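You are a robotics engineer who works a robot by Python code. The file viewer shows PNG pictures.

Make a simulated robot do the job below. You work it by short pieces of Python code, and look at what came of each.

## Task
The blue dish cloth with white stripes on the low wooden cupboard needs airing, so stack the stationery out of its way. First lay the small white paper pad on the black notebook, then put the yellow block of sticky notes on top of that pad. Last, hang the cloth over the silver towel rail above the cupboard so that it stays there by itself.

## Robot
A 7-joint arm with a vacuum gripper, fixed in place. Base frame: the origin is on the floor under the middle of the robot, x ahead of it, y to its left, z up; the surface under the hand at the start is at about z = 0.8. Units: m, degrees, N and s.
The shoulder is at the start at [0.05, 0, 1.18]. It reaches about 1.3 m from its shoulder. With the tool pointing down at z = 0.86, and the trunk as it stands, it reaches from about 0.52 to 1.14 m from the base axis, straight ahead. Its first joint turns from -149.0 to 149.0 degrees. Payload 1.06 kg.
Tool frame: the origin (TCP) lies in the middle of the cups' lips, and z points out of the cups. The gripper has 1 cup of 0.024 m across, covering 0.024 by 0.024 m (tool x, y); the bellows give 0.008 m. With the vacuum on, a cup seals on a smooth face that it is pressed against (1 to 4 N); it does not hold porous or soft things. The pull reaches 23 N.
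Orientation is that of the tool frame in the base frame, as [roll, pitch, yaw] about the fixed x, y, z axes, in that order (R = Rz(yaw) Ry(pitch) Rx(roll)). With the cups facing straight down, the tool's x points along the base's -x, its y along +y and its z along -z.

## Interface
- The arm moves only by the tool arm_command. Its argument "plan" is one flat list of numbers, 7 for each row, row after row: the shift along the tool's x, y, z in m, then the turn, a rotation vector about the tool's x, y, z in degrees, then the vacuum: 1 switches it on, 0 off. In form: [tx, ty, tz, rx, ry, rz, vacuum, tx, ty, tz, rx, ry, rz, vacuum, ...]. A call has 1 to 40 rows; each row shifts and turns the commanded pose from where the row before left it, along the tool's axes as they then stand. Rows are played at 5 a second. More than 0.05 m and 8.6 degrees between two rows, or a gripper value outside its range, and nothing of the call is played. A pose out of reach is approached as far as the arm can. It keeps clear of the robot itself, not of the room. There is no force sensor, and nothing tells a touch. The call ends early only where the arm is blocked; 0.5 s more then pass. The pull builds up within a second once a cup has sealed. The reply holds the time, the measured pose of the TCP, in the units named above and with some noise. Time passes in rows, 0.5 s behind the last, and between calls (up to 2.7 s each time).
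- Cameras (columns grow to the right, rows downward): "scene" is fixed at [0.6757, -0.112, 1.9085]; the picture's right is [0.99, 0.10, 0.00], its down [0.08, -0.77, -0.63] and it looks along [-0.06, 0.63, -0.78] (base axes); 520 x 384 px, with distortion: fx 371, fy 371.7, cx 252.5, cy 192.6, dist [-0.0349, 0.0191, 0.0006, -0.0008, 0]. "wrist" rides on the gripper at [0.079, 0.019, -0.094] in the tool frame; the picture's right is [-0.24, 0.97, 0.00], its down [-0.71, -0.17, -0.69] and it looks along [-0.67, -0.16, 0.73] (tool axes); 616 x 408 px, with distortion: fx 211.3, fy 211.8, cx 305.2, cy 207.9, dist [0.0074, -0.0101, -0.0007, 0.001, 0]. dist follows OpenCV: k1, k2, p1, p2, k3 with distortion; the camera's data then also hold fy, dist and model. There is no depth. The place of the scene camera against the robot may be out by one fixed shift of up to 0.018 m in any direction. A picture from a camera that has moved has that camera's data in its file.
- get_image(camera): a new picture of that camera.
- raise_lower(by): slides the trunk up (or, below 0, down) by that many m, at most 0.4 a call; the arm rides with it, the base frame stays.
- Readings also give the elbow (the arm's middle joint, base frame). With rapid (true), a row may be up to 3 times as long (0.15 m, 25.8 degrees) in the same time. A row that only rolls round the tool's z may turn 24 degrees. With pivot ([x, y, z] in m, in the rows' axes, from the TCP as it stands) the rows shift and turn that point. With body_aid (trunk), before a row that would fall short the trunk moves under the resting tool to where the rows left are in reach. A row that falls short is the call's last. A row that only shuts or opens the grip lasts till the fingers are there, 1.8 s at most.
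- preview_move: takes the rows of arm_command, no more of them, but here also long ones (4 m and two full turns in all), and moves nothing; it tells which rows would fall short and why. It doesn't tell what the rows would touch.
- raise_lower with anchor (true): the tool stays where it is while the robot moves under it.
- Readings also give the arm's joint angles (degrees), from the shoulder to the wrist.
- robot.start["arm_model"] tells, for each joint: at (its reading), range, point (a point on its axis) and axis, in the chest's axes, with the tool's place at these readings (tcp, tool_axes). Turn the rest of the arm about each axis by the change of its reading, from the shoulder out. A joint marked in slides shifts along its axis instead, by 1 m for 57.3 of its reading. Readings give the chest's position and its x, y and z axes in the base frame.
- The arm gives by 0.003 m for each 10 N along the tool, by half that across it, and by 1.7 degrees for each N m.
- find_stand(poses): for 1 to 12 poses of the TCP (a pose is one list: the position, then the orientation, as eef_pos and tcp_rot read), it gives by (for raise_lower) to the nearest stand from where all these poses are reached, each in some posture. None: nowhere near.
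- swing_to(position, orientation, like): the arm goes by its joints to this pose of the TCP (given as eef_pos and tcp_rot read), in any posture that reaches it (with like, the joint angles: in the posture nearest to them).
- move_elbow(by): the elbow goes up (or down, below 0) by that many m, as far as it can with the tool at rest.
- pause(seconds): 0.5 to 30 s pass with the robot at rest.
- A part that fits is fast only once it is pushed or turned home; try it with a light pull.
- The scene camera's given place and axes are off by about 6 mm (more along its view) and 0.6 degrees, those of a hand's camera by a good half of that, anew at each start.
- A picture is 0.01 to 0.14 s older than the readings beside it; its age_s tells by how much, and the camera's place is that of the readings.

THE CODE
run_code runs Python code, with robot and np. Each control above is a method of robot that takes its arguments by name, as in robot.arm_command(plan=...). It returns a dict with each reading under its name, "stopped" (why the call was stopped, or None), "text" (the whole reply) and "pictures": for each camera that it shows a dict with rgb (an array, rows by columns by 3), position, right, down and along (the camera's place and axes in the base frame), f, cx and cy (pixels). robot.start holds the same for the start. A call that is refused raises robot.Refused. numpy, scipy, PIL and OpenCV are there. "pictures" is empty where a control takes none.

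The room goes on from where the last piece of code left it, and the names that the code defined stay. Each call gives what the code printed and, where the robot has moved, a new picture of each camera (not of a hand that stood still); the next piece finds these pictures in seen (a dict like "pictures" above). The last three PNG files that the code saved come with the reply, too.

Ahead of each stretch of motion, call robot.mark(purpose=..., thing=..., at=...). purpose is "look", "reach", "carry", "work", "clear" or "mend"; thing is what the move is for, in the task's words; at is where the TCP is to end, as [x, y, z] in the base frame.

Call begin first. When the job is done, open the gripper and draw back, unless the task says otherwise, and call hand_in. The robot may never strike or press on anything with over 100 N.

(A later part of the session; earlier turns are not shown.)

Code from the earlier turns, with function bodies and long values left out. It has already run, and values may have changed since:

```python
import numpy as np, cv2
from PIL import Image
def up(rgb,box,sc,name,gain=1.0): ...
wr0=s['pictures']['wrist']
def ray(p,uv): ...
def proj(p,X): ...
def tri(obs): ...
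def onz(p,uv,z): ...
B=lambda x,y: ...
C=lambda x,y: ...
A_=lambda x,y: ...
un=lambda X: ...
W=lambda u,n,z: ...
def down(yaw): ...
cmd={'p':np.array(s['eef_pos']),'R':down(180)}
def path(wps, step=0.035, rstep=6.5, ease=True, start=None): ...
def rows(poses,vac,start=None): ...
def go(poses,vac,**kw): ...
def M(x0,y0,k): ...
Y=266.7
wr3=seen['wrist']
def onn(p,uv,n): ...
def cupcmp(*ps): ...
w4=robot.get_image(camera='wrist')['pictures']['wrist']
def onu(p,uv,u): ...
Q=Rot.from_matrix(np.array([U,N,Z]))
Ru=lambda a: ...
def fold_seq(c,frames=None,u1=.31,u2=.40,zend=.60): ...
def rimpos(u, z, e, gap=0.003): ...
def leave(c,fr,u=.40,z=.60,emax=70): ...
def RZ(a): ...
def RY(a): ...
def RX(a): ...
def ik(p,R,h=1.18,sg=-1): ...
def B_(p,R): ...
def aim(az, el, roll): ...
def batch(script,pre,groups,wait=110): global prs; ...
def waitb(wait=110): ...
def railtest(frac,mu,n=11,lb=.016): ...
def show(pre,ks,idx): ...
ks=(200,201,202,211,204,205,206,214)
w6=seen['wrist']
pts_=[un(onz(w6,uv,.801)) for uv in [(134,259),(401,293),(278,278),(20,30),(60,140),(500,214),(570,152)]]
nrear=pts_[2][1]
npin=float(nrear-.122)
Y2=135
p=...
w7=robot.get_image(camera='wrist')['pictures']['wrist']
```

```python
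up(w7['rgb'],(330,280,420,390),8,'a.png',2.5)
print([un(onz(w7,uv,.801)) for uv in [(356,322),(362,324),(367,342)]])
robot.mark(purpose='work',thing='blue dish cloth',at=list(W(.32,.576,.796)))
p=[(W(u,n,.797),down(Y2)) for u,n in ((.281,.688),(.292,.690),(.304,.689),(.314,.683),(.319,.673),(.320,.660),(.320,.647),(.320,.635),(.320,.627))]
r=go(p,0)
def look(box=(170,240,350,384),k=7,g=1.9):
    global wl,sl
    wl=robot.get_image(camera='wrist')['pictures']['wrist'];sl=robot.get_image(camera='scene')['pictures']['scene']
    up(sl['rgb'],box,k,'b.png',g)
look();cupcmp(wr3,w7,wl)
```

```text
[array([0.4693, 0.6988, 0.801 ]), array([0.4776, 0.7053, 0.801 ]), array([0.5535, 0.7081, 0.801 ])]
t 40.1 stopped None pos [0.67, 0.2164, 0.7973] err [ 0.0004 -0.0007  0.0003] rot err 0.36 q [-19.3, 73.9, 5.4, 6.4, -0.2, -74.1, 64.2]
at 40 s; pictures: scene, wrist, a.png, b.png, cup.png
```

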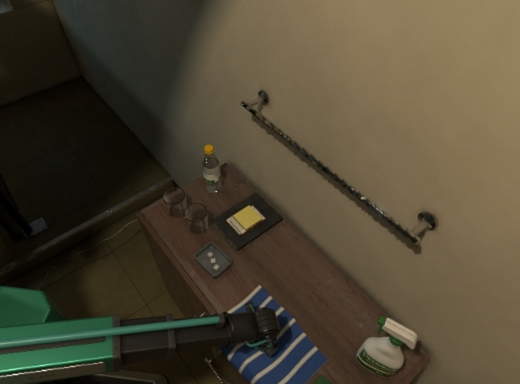

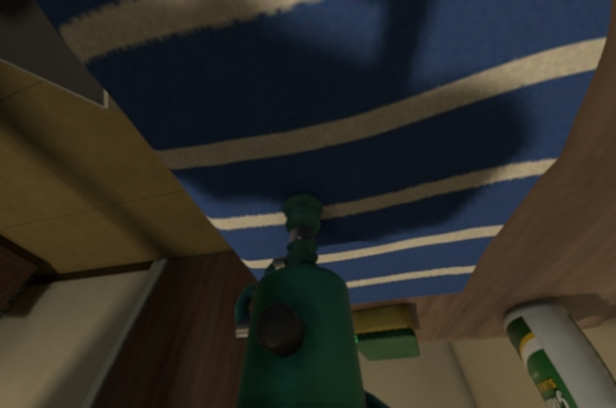

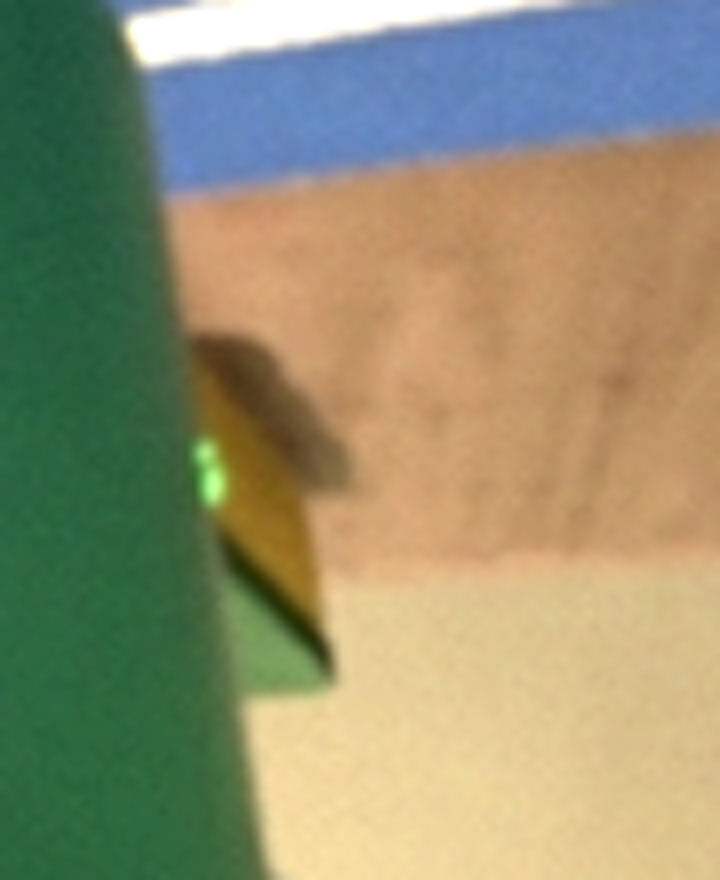

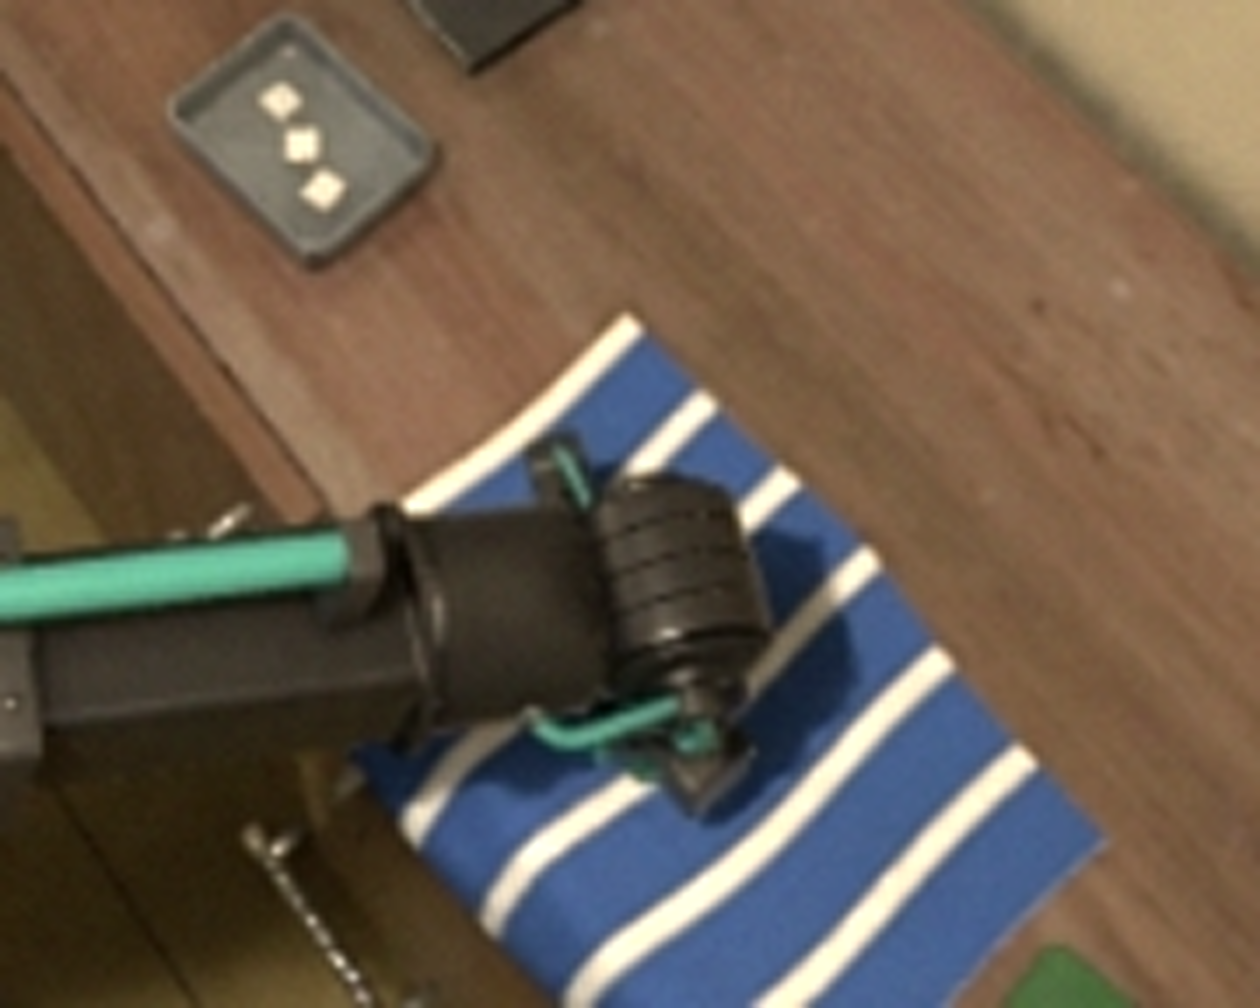

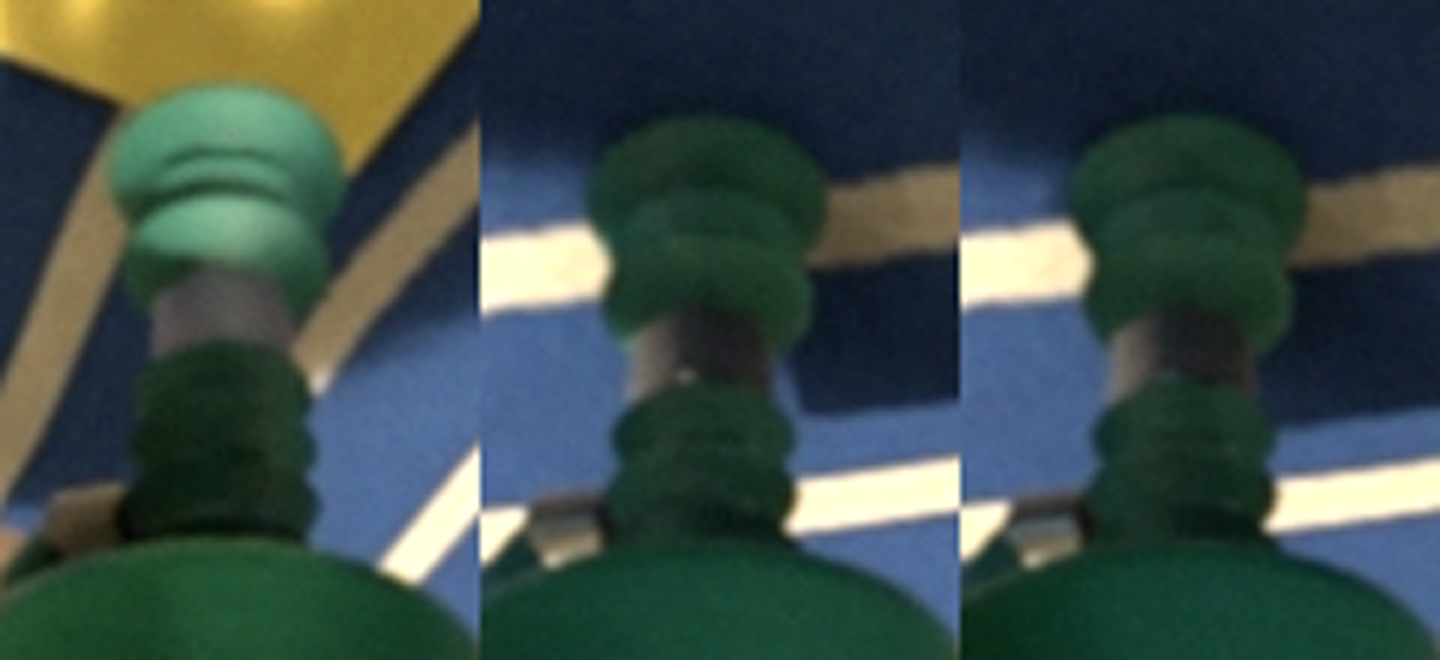

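```python
def pose(u,n,z,az,el,yaw=135): return (W(u,n,z),Q.inv()*aim(az,el,yaw))
E=np.array([.32,.5755,.80])
def rollpose(a,d=.004):
    a_=np.radians(a);tz=np.array([0,np.sin(a_),-np.cos(a_)]);tg=np.array([0,-np.cos(a_),-np.sin(a_)])
    q=E+d*tz+tg*(-.003+.006*a/90)
    return pose(*q,0,a-90)
p=[(W(.32,n,z),down(Y2)) for n,z in ((.621,.797),(.611,.797),(.600,.7965),(.590,.796),(.583,.796))]+[rollpose(a) for a in (0,2,5,9,13,17,21,25,28,30)]
print(robot.preview_move(plan=rows(p+[rollpose(a) for a in range(35,91,5)],0))['text'])
r=go(p,0)
look();cupcmp(wr3,w7,wl);print(un(np.array(r['eef_pos'])),un(cmd['p']))
```

```text
every row is in reach
t 43.7 stopped None pos [0.6347, 0.1824, 0.7976] err [-0.0005 -0.0003  0.0006] rot err 0.33 q [-12.4, 67.8, 2.1, 3.1, 22.6, -44.2, 44.6]
[0.3198 0.5778 0.7976] [0.32   0.5784 0.797 ]
at 44 s; pictures: scene, wrist, b.png, cup.png
```

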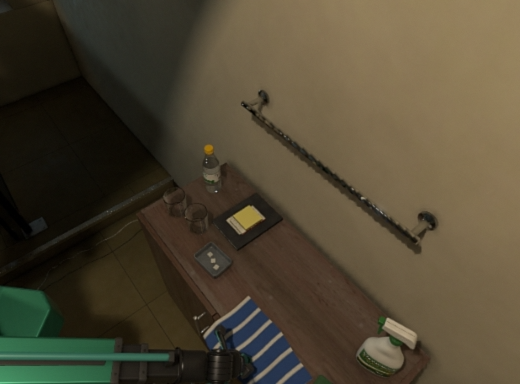

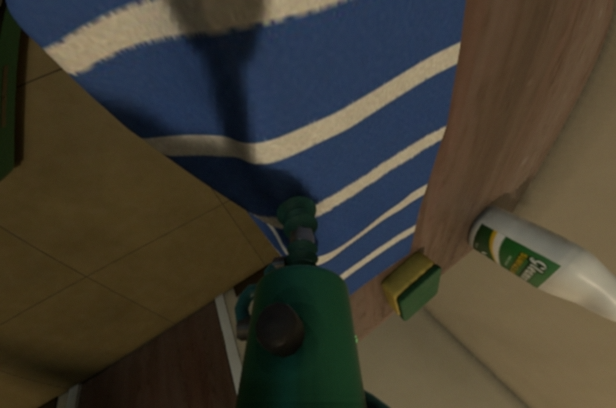

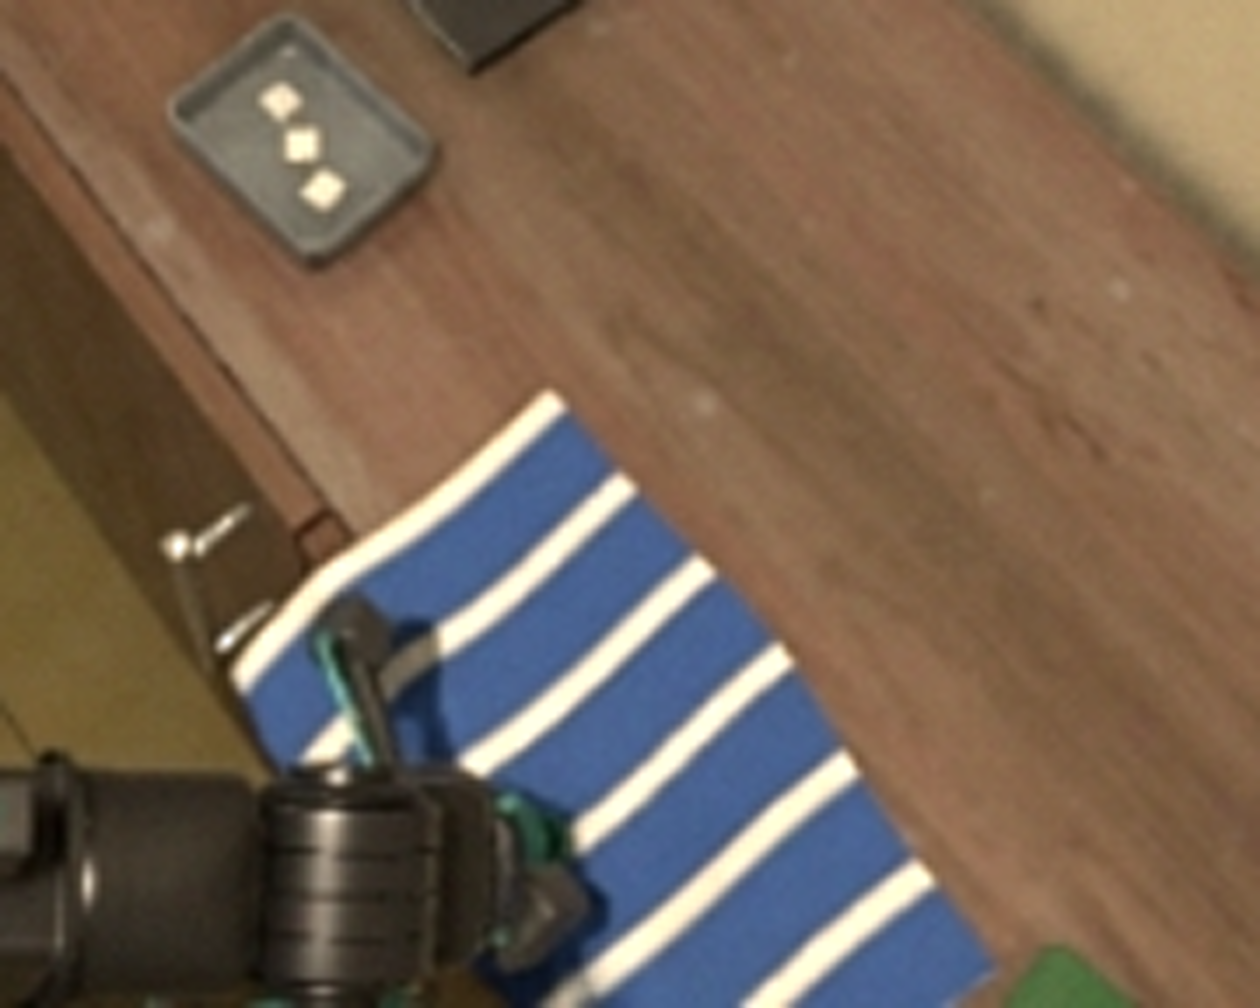

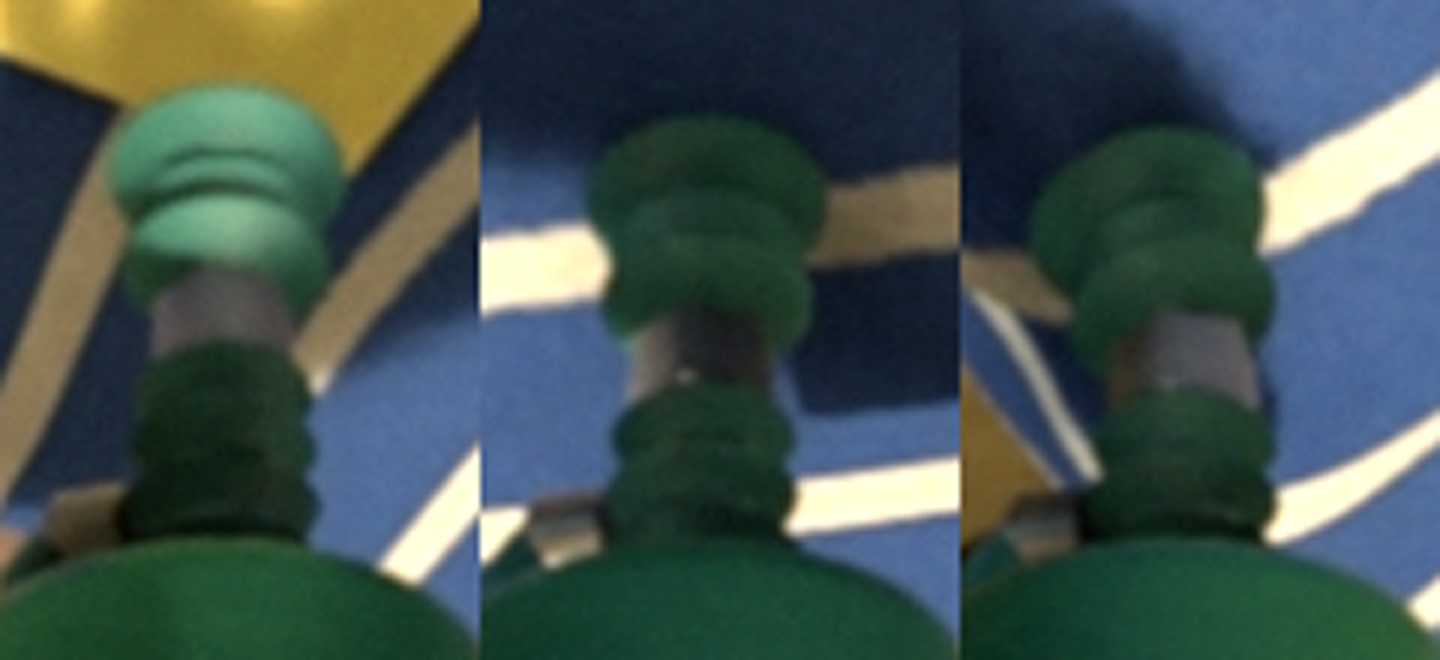

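```python
p=[rollpose(a) for a in (32,36,40,44,48,52,56,60,63,65)]
w8=wl
r=go(p,0)
look();cupcmp(wr3,w8,wl);print(un(np.array(r['eef_pos'])),un(cmd['p']))
```

```text
t 46.1 stopped None pos [0.6327, 0.181, 0.7971] err [-0.0027 -0.0018 -0.    ] rot err 0.42 q [-7.2, 57.0, 1.6, 2.5, 93.5, -33.6, -22.2]
[0.3194 0.5754 0.7971] [0.32   0.5786 0.7971]
at 46 s; pictures: scene, wrist, b.png, cup.png
```

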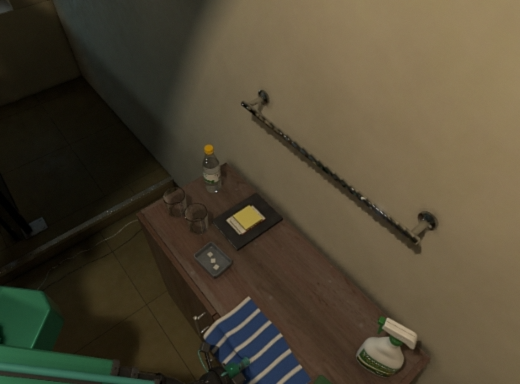

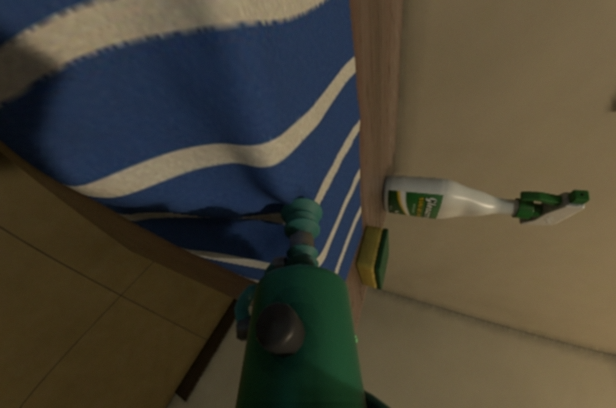

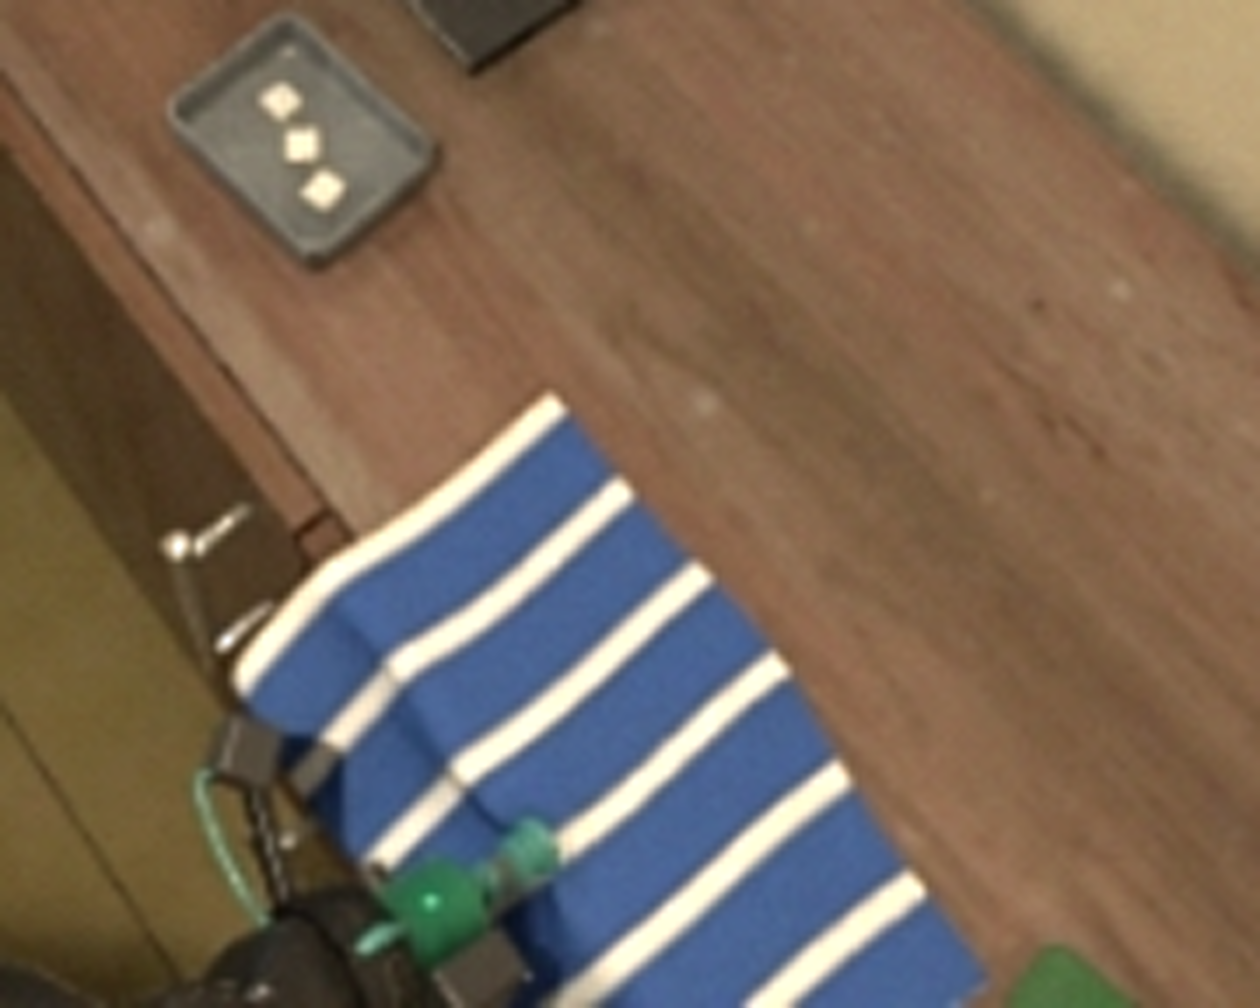

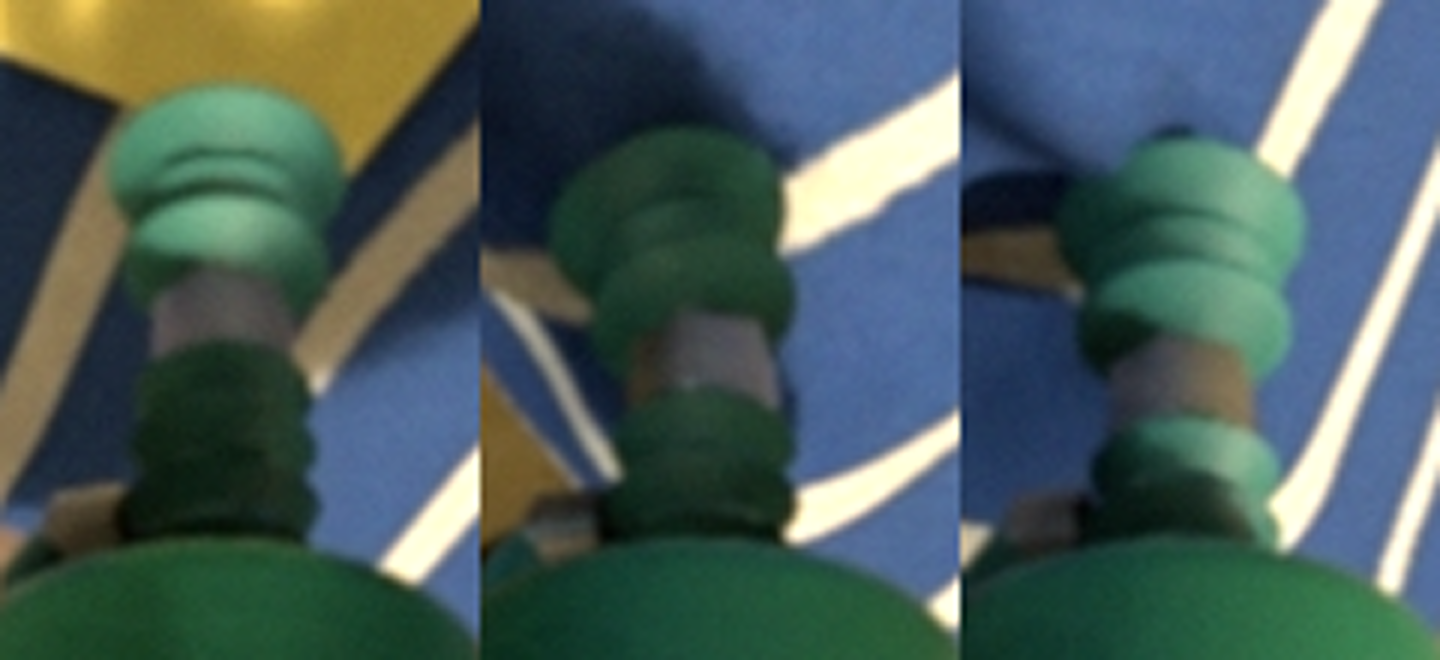

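```python
E=np.array([.32,.5695,.80])
p=[rollpose(66,.008),rollpose(69,.005)]+[rollpose(a) for a in (73,77,81,85,88,90)]
p+=[pose(.32,.5735,z,0,0) for z in (.793,.787,.782)]
w8=wl
r=go(p,0)
look();cupcmp(wr3,w8,wl);print(un(np.array(r['eef_pos'])),un(cmd['p']))
```

```text
t 48.7 stopped None pos [0.6288, 0.1776, 0.7806] err [-0.003  -0.0017 -0.0014] rot err 0.41 q [-5.3, 48.2, 2.9, 3.8, 128.7, -54.8, -54.2]
[0.319  0.5702 0.7806] [0.32   0.5735 0.782 ]
at 49 s; pictures: scene, wrist, b.png, cup.png
```

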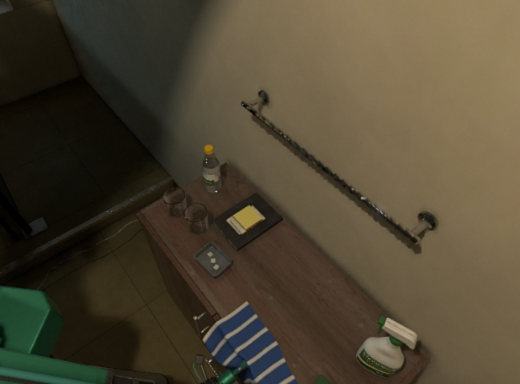

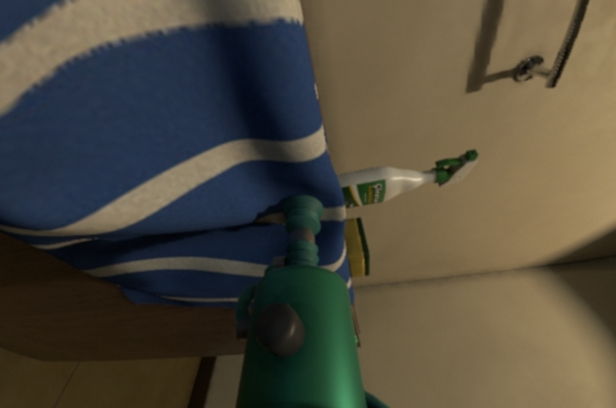

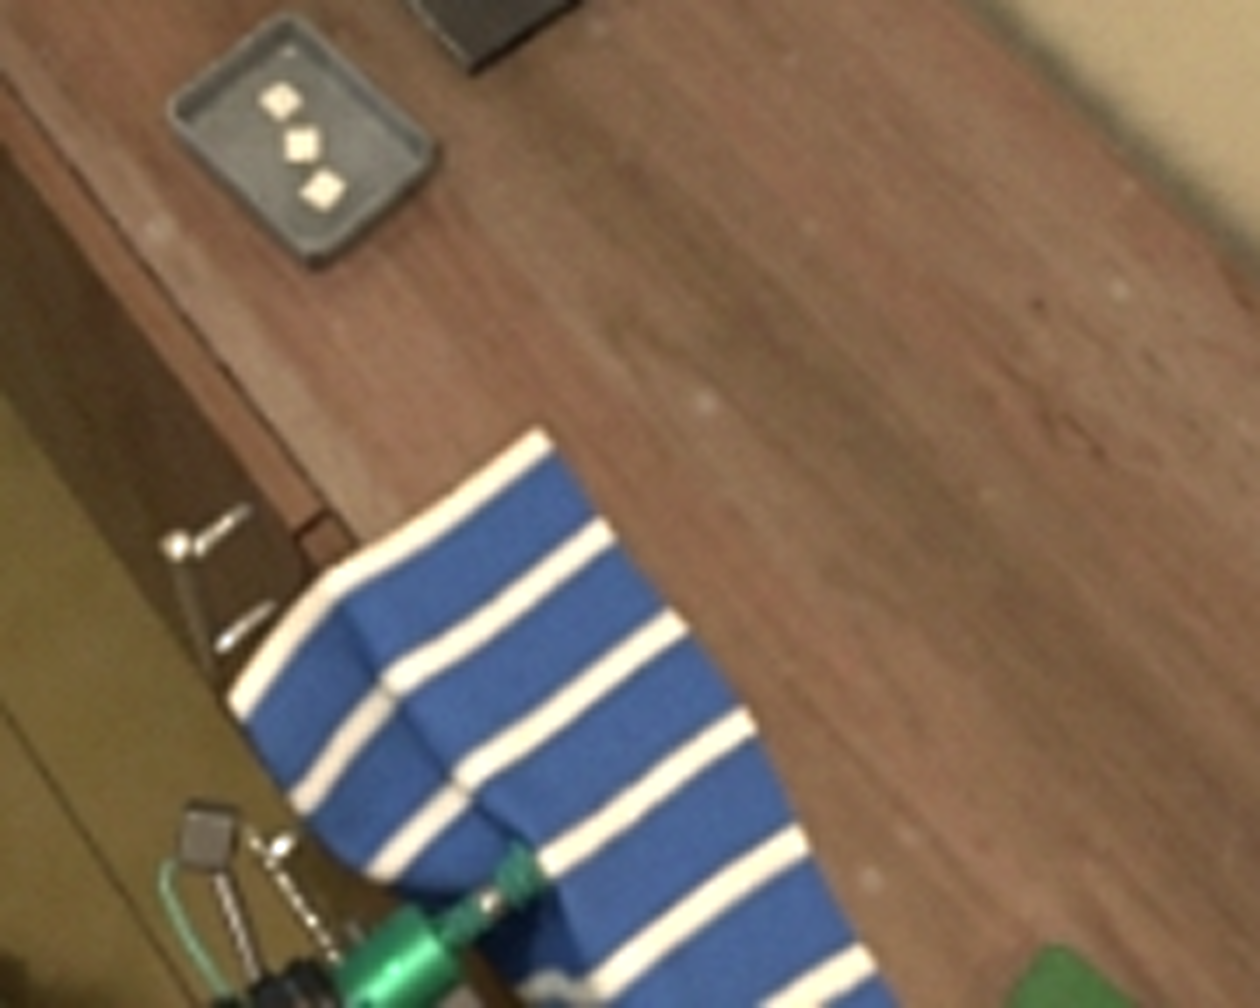

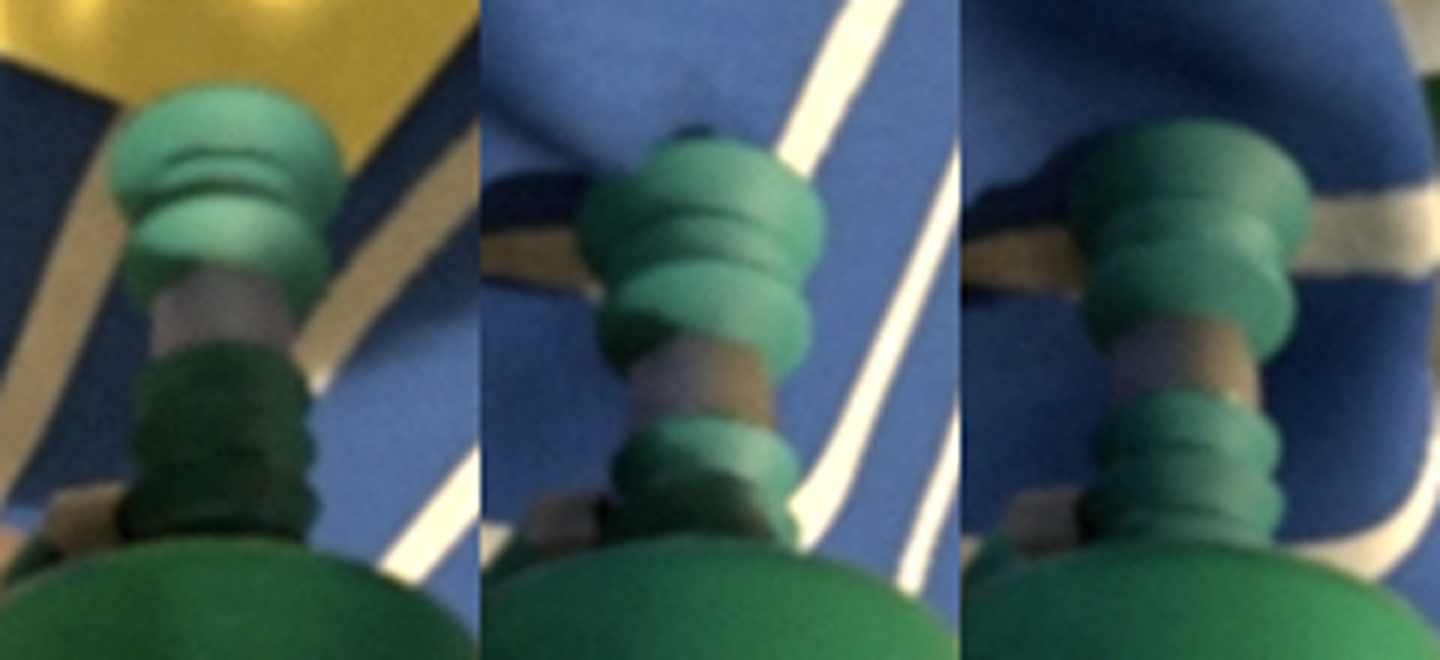

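```python
p=[pose(u,.573,z,0,0) for u,z in ((.320,.777),(.321,.767),(.325,.756),(.333,.746),(.344,.738),(.356,.731),(.368,.725),(.378,.720),(.383,.717))]
p2=[pose(.41,.573,.66,0,0),pose(.41,.565,.67,0,30),pose(.41,.56,.68,0,55),pose(.38,.50,.8,10,55)]
print(robot.preview_move(plan=rows(p+p2,0))['text'])
w8=wl
r=go(p,0)
look();cupcmp(wr3,w8,wl);print(un(np.array(r['eef_pos'])),un(cmd['p']))
```

```text
every row is in reach
t 51.6 stopped None pos [0.6739, 0.1334, 0.7154] err [-0.0021 -0.001  -0.0016] rot err 0.3 q [0.4, 46.4, 5.1, 6.0, 124.1, -59.2, -53.0]
[0.3822 0.5708 0.7154] [0.383 0.573 0.717]
at 52 s; pictures: scene, wrist, b.png, cup.png
```

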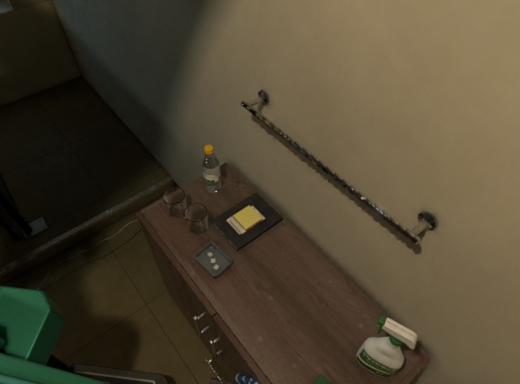

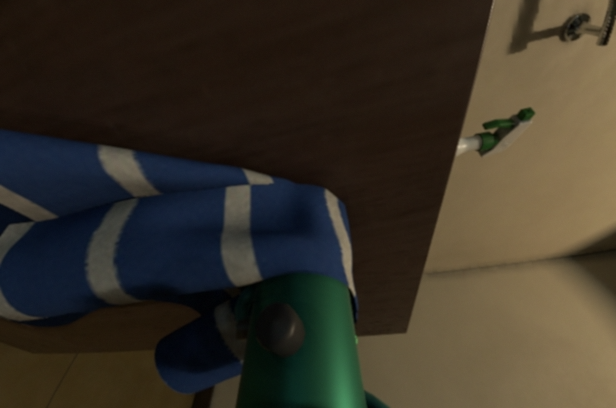

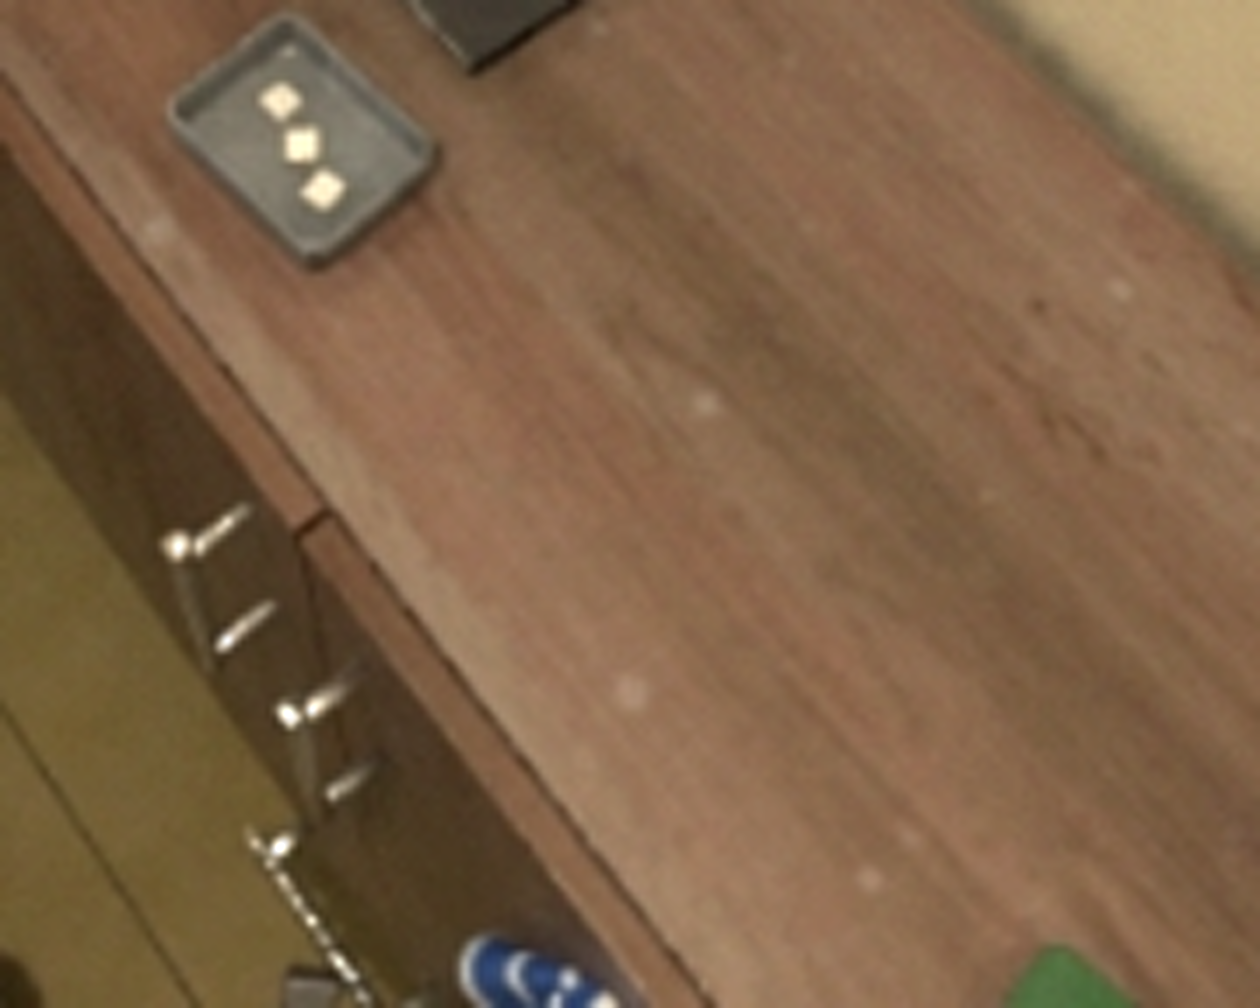

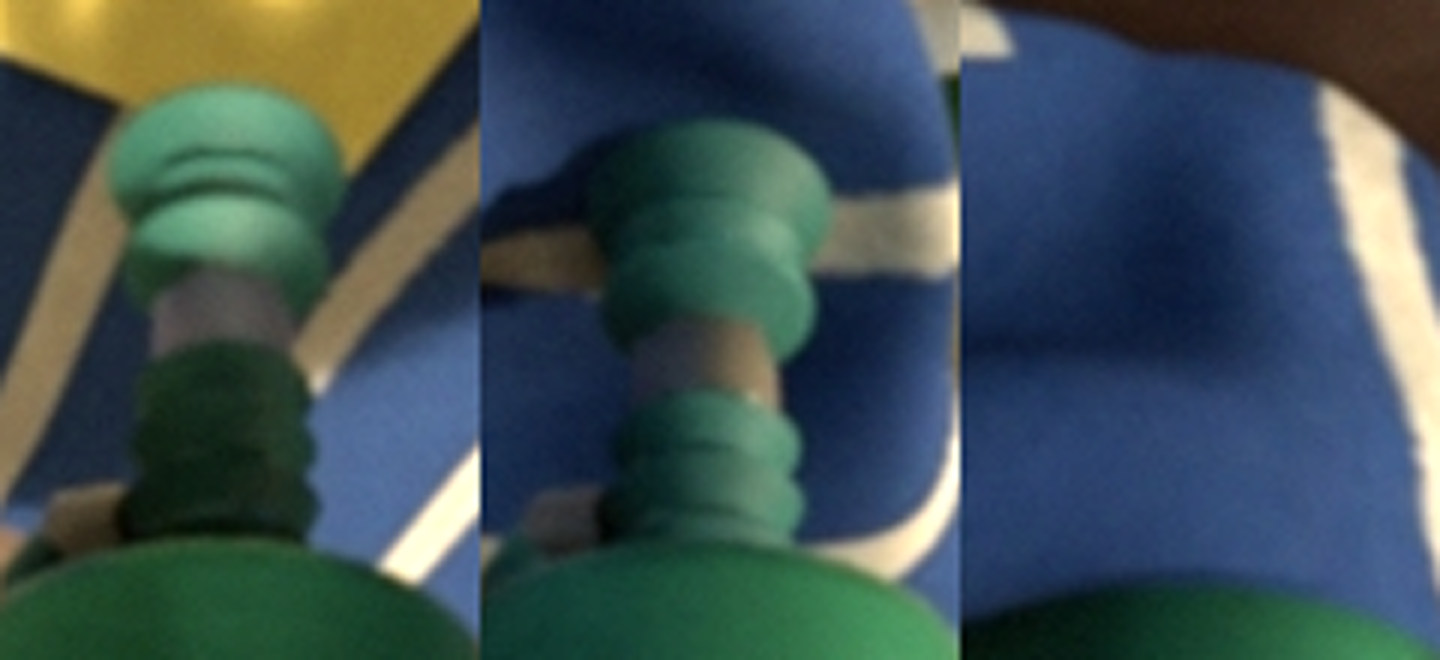

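```python
def npitch(e,c=.005):
    e1=np.radians(max(e-17,0));return .565-.012*np.sin(e1)-.016*np.cos(e1)+(.016+c)*np.cos(np.radians(e))+.002
robot.mark(purpose='carry',thing='blue dish cloth',at=list(W(.26,.975,1.36)))
p=[pose(.383,npitch(e),.717+.021*np.sin(np.radians(e)),0,e) for e in (2,6,11,16,21,26,31,36,41)]
p+=[pose(.383,n,z,0,e) for n,z,e in ((.559,.735,46),(.554,.739,50),(.548,.744,53),(.542,.750,55),(.538,.756,56),(.536,.760,56))]
for q_,R_ in p[::3]+p[-1:]: print(ik(q_,R_))
pv=robot.preview_move(plan=rows(p,0))['text'];print(pv)
if 'would fall short' not in pv:
    r=go(p,0)
    look((190,300,330,384),8);print(un(np.array(r['eef_pos'])),un(cmd['p']))
```

```text
[  0.32  46.19   0.68 125.75 -61.12 -54.12]
[ -0.22  44.04   0.71 135.21 -73.97 -59.36]
[ -1.46  42.45   0.75 143.77 -87.74 -62.26]
[  -3.26   41.81    0.78  151.89 -100.99  -63.11]
[  -3.72   41.86    0.79  156.43 -108.81  -62.27]
[  -3.48   42.12    0.78  156.84 -109.52  -61.85]
every row is in reach
t 55.5 stopped None pos [0.6481, 0.1079, 0.7586] err [-0.0017 -0.0003 -0.0014] rot err 0.41 q [-3.5, 42.0, 8.2, 9.1, 156.8, -109.4, -61.8]
[0.382  0.5346 0.7586] [0.383 0.536 0.76 ]
at 56 s; pictures: scene, wrist, b.png
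```

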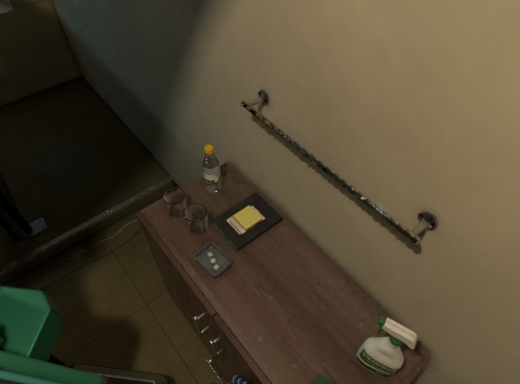

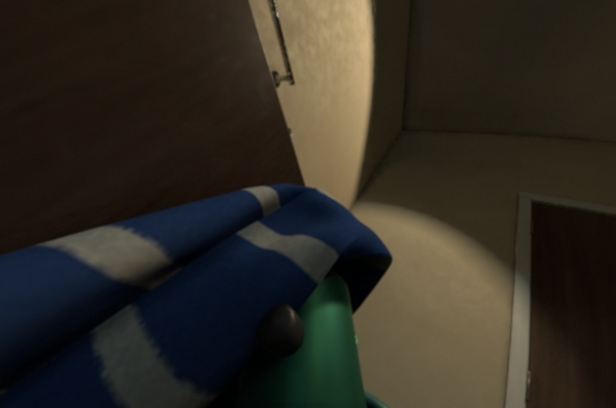

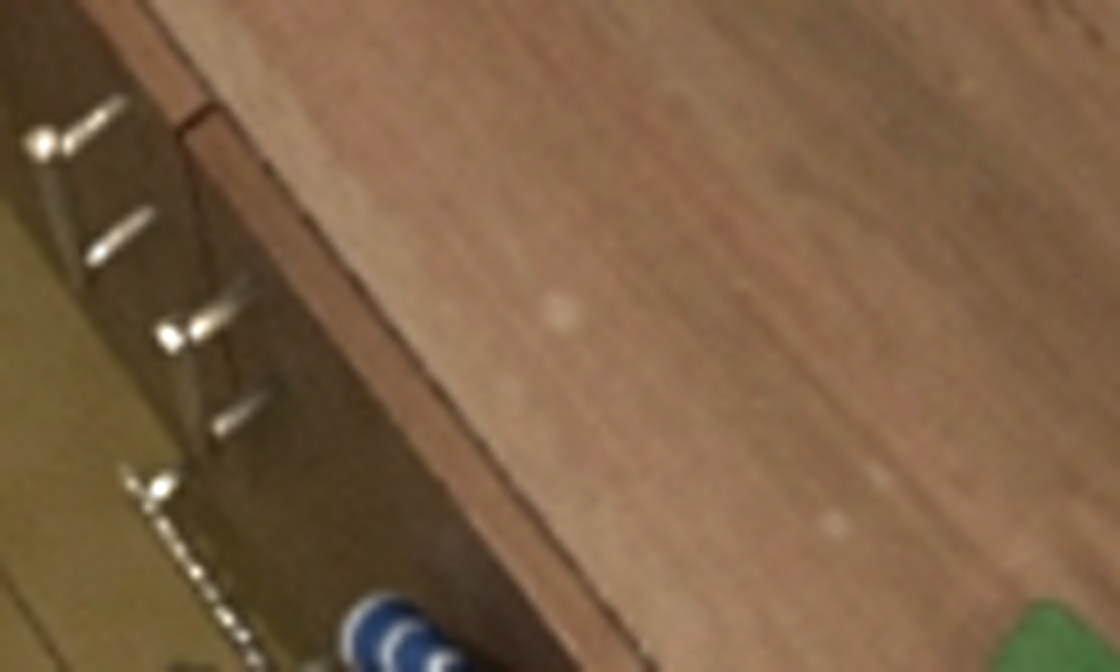

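```python
wps=[pose(.378,.528,.85,3,57),pose(.365,.540,1.0,8,58),pose(.335,.625,1.13,13,58),pose(.285,.76,1.35,17,57),pose(.255,.85,1.51,18,55)]
p=path(wps,step=.028)
print(len(p))
for q_,R_ in p[::3]+p[-1:]: print(un(q_),ik(q_,R_))
pv=robot.preview_move(plan=rows(p,0))['text'];print(pv)
wA=wl
if 'would fall short' not in pv:
    r=go(p,0)
    look((220,40,460,300),5,1.5);print(un(np.array(r['eef_pos'])),un(cmd['p']))
```

```text
33
[0.3825 0.5346 0.7695] [  -3.4    42.54    0.77  156.75 -109.33  -61.39]
[0.3781 0.5281 0.8439] [  -3.09   46.29    0.72  156.28 -107.38  -57.79]
[0.3739 0.5313 0.9267] [  -3.42   51.6     0.67  156.12 -103.71  -53.77]
[0.3642 0.541  1.0054] [ -4.66  57.47   0.63 156.28 -99.21 -50.2 ]
[0.3494 0.5803 1.0732] [ -8.15  64.04   0.62 156.92 -92.87 -48.31]
[0.3329 0.6308 1.1391] [-12.09  70.9    0.62 157.47 -85.97 -46.96]
[0.3171 0.6734 1.2069] [-15.26  77.61   0.63 157.66 -78.83 -46.09]
[0.3013 0.7153 1.2751] [-18.11  84.08   0.65 157.43 -72.02 -44.99]
[0.2862 0.7565 1.344 ] [-20.61  90.17   0.68 156.8  -65.7  -43.61]
[0.2724 0.7966 1.4136] [-22.78  95.87   0.72 155.61 -59.25 -42.41]
[0.2595 0.8358 1.484 ] [-24.67 101.08   0.76 154.01 -53.35 -40.88]
[0.255 0.85  1.51 ] [-25.31 102.85   0.77 153.31 -51.34 -40.23]
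every row is in reach
t 62.9 stopped None pos [0.7793, 0.4214, 1.5097] err [-0.0021  0.0007 -0.0003] rot err 0.28 q [-25.4, 102.9, 8.0, 8.7, 153.4, -51.4, -40.6]
[0.2531 0.849  1.5097] [0.255 0.85  1.51 ]
at 63 s; pictures: scene, wrist, b.png
```

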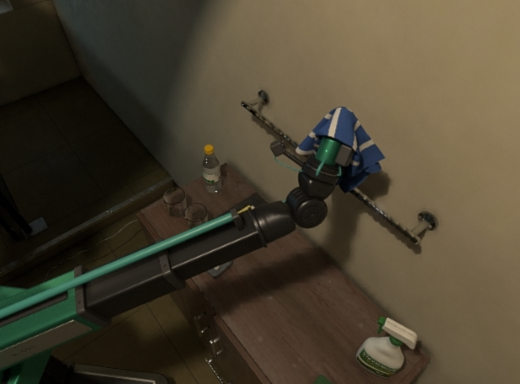

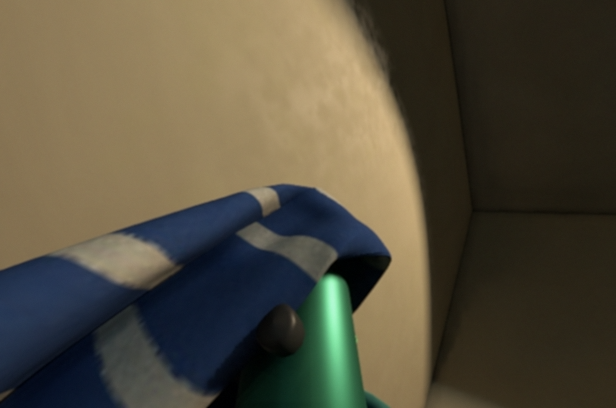

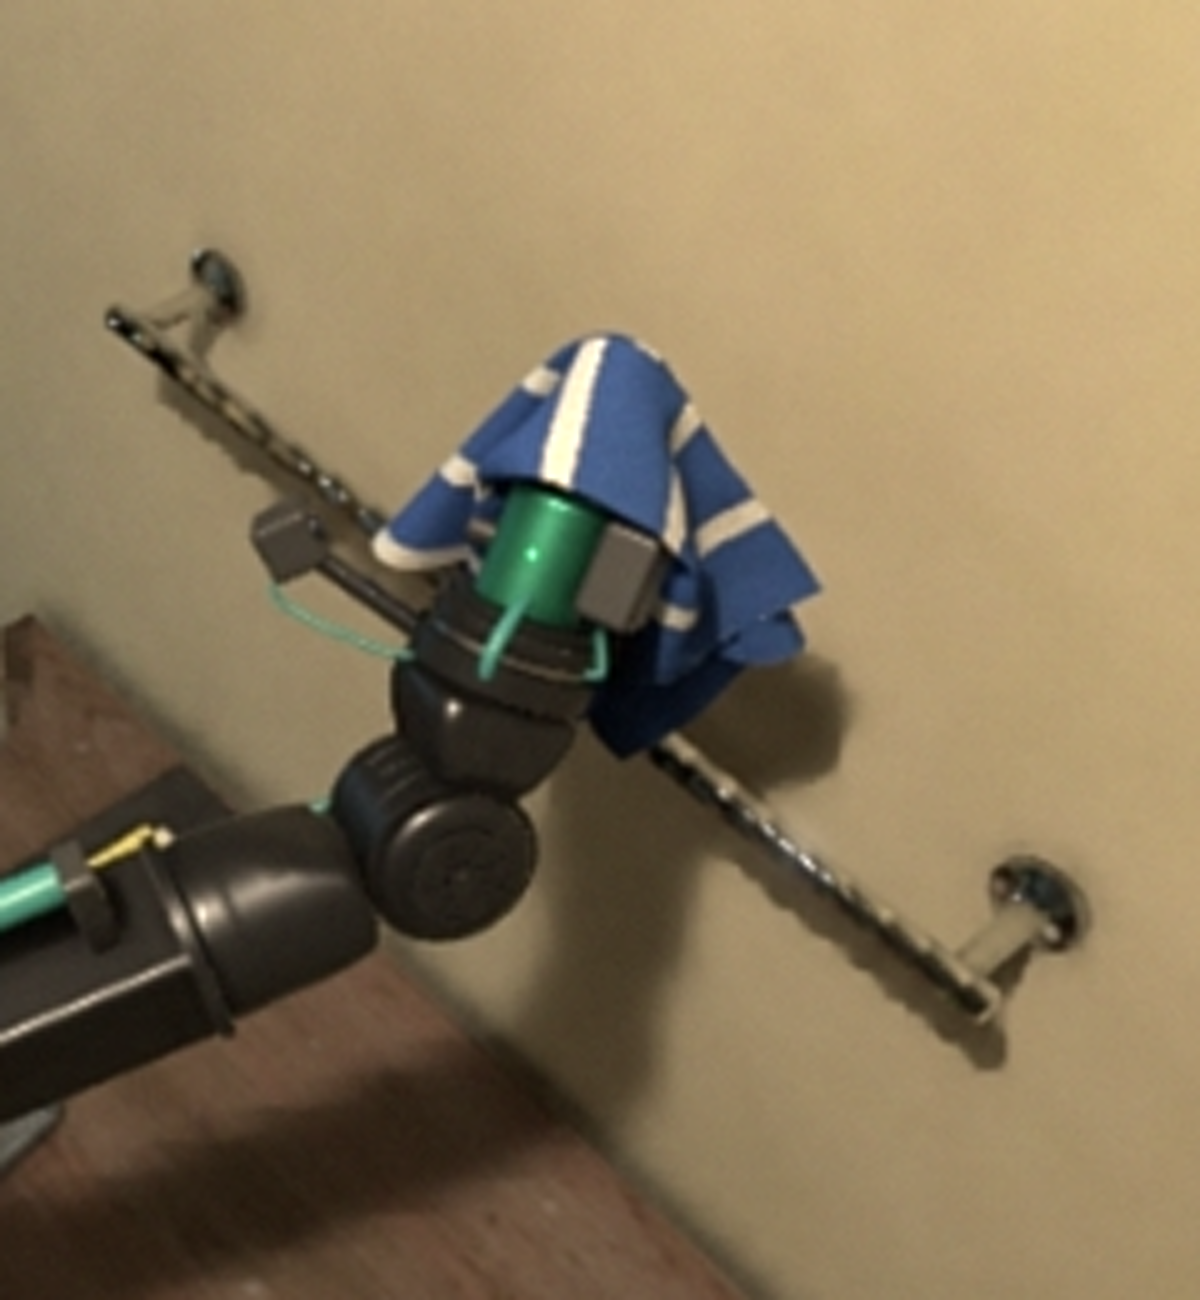

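```python
sB=sl;wB=wl;rB=r
def crop(p,box,k,g=1.5):
    x0,y0,x1,y1=box
    return cv2.resize(np.clip(p['rgb'][y0:y1,x0:x1].astype(float)*g,0,255).astype(np.uint8),None,fx=k,fy=k,interpolation=cv2.INTER_CUBIC)
Image.fromarray(np.hstack([crop(w8,(500,0,610,100),7),crop(wA,(240,0,330,100),7)])).save('a.png')
Image.fromarray(np.hstack([crop(wr0,(280,105,360,185),9),crop(wr0,(180,260,240,340),9)])).save('b.png')
avg={'rgb':np.mean([robot.get_image(camera='scene')['pictures']['scene']['rgb'].astype(float) for i in range(5)],0)}
Image.fromarray(np.hstack([crop(avg,(232,80,282,130),14),crop(avg,(395,203,445,253),14)])).save('c.png')
```

```text
at 65 s; pictures: a.png, b.png, c.png
```

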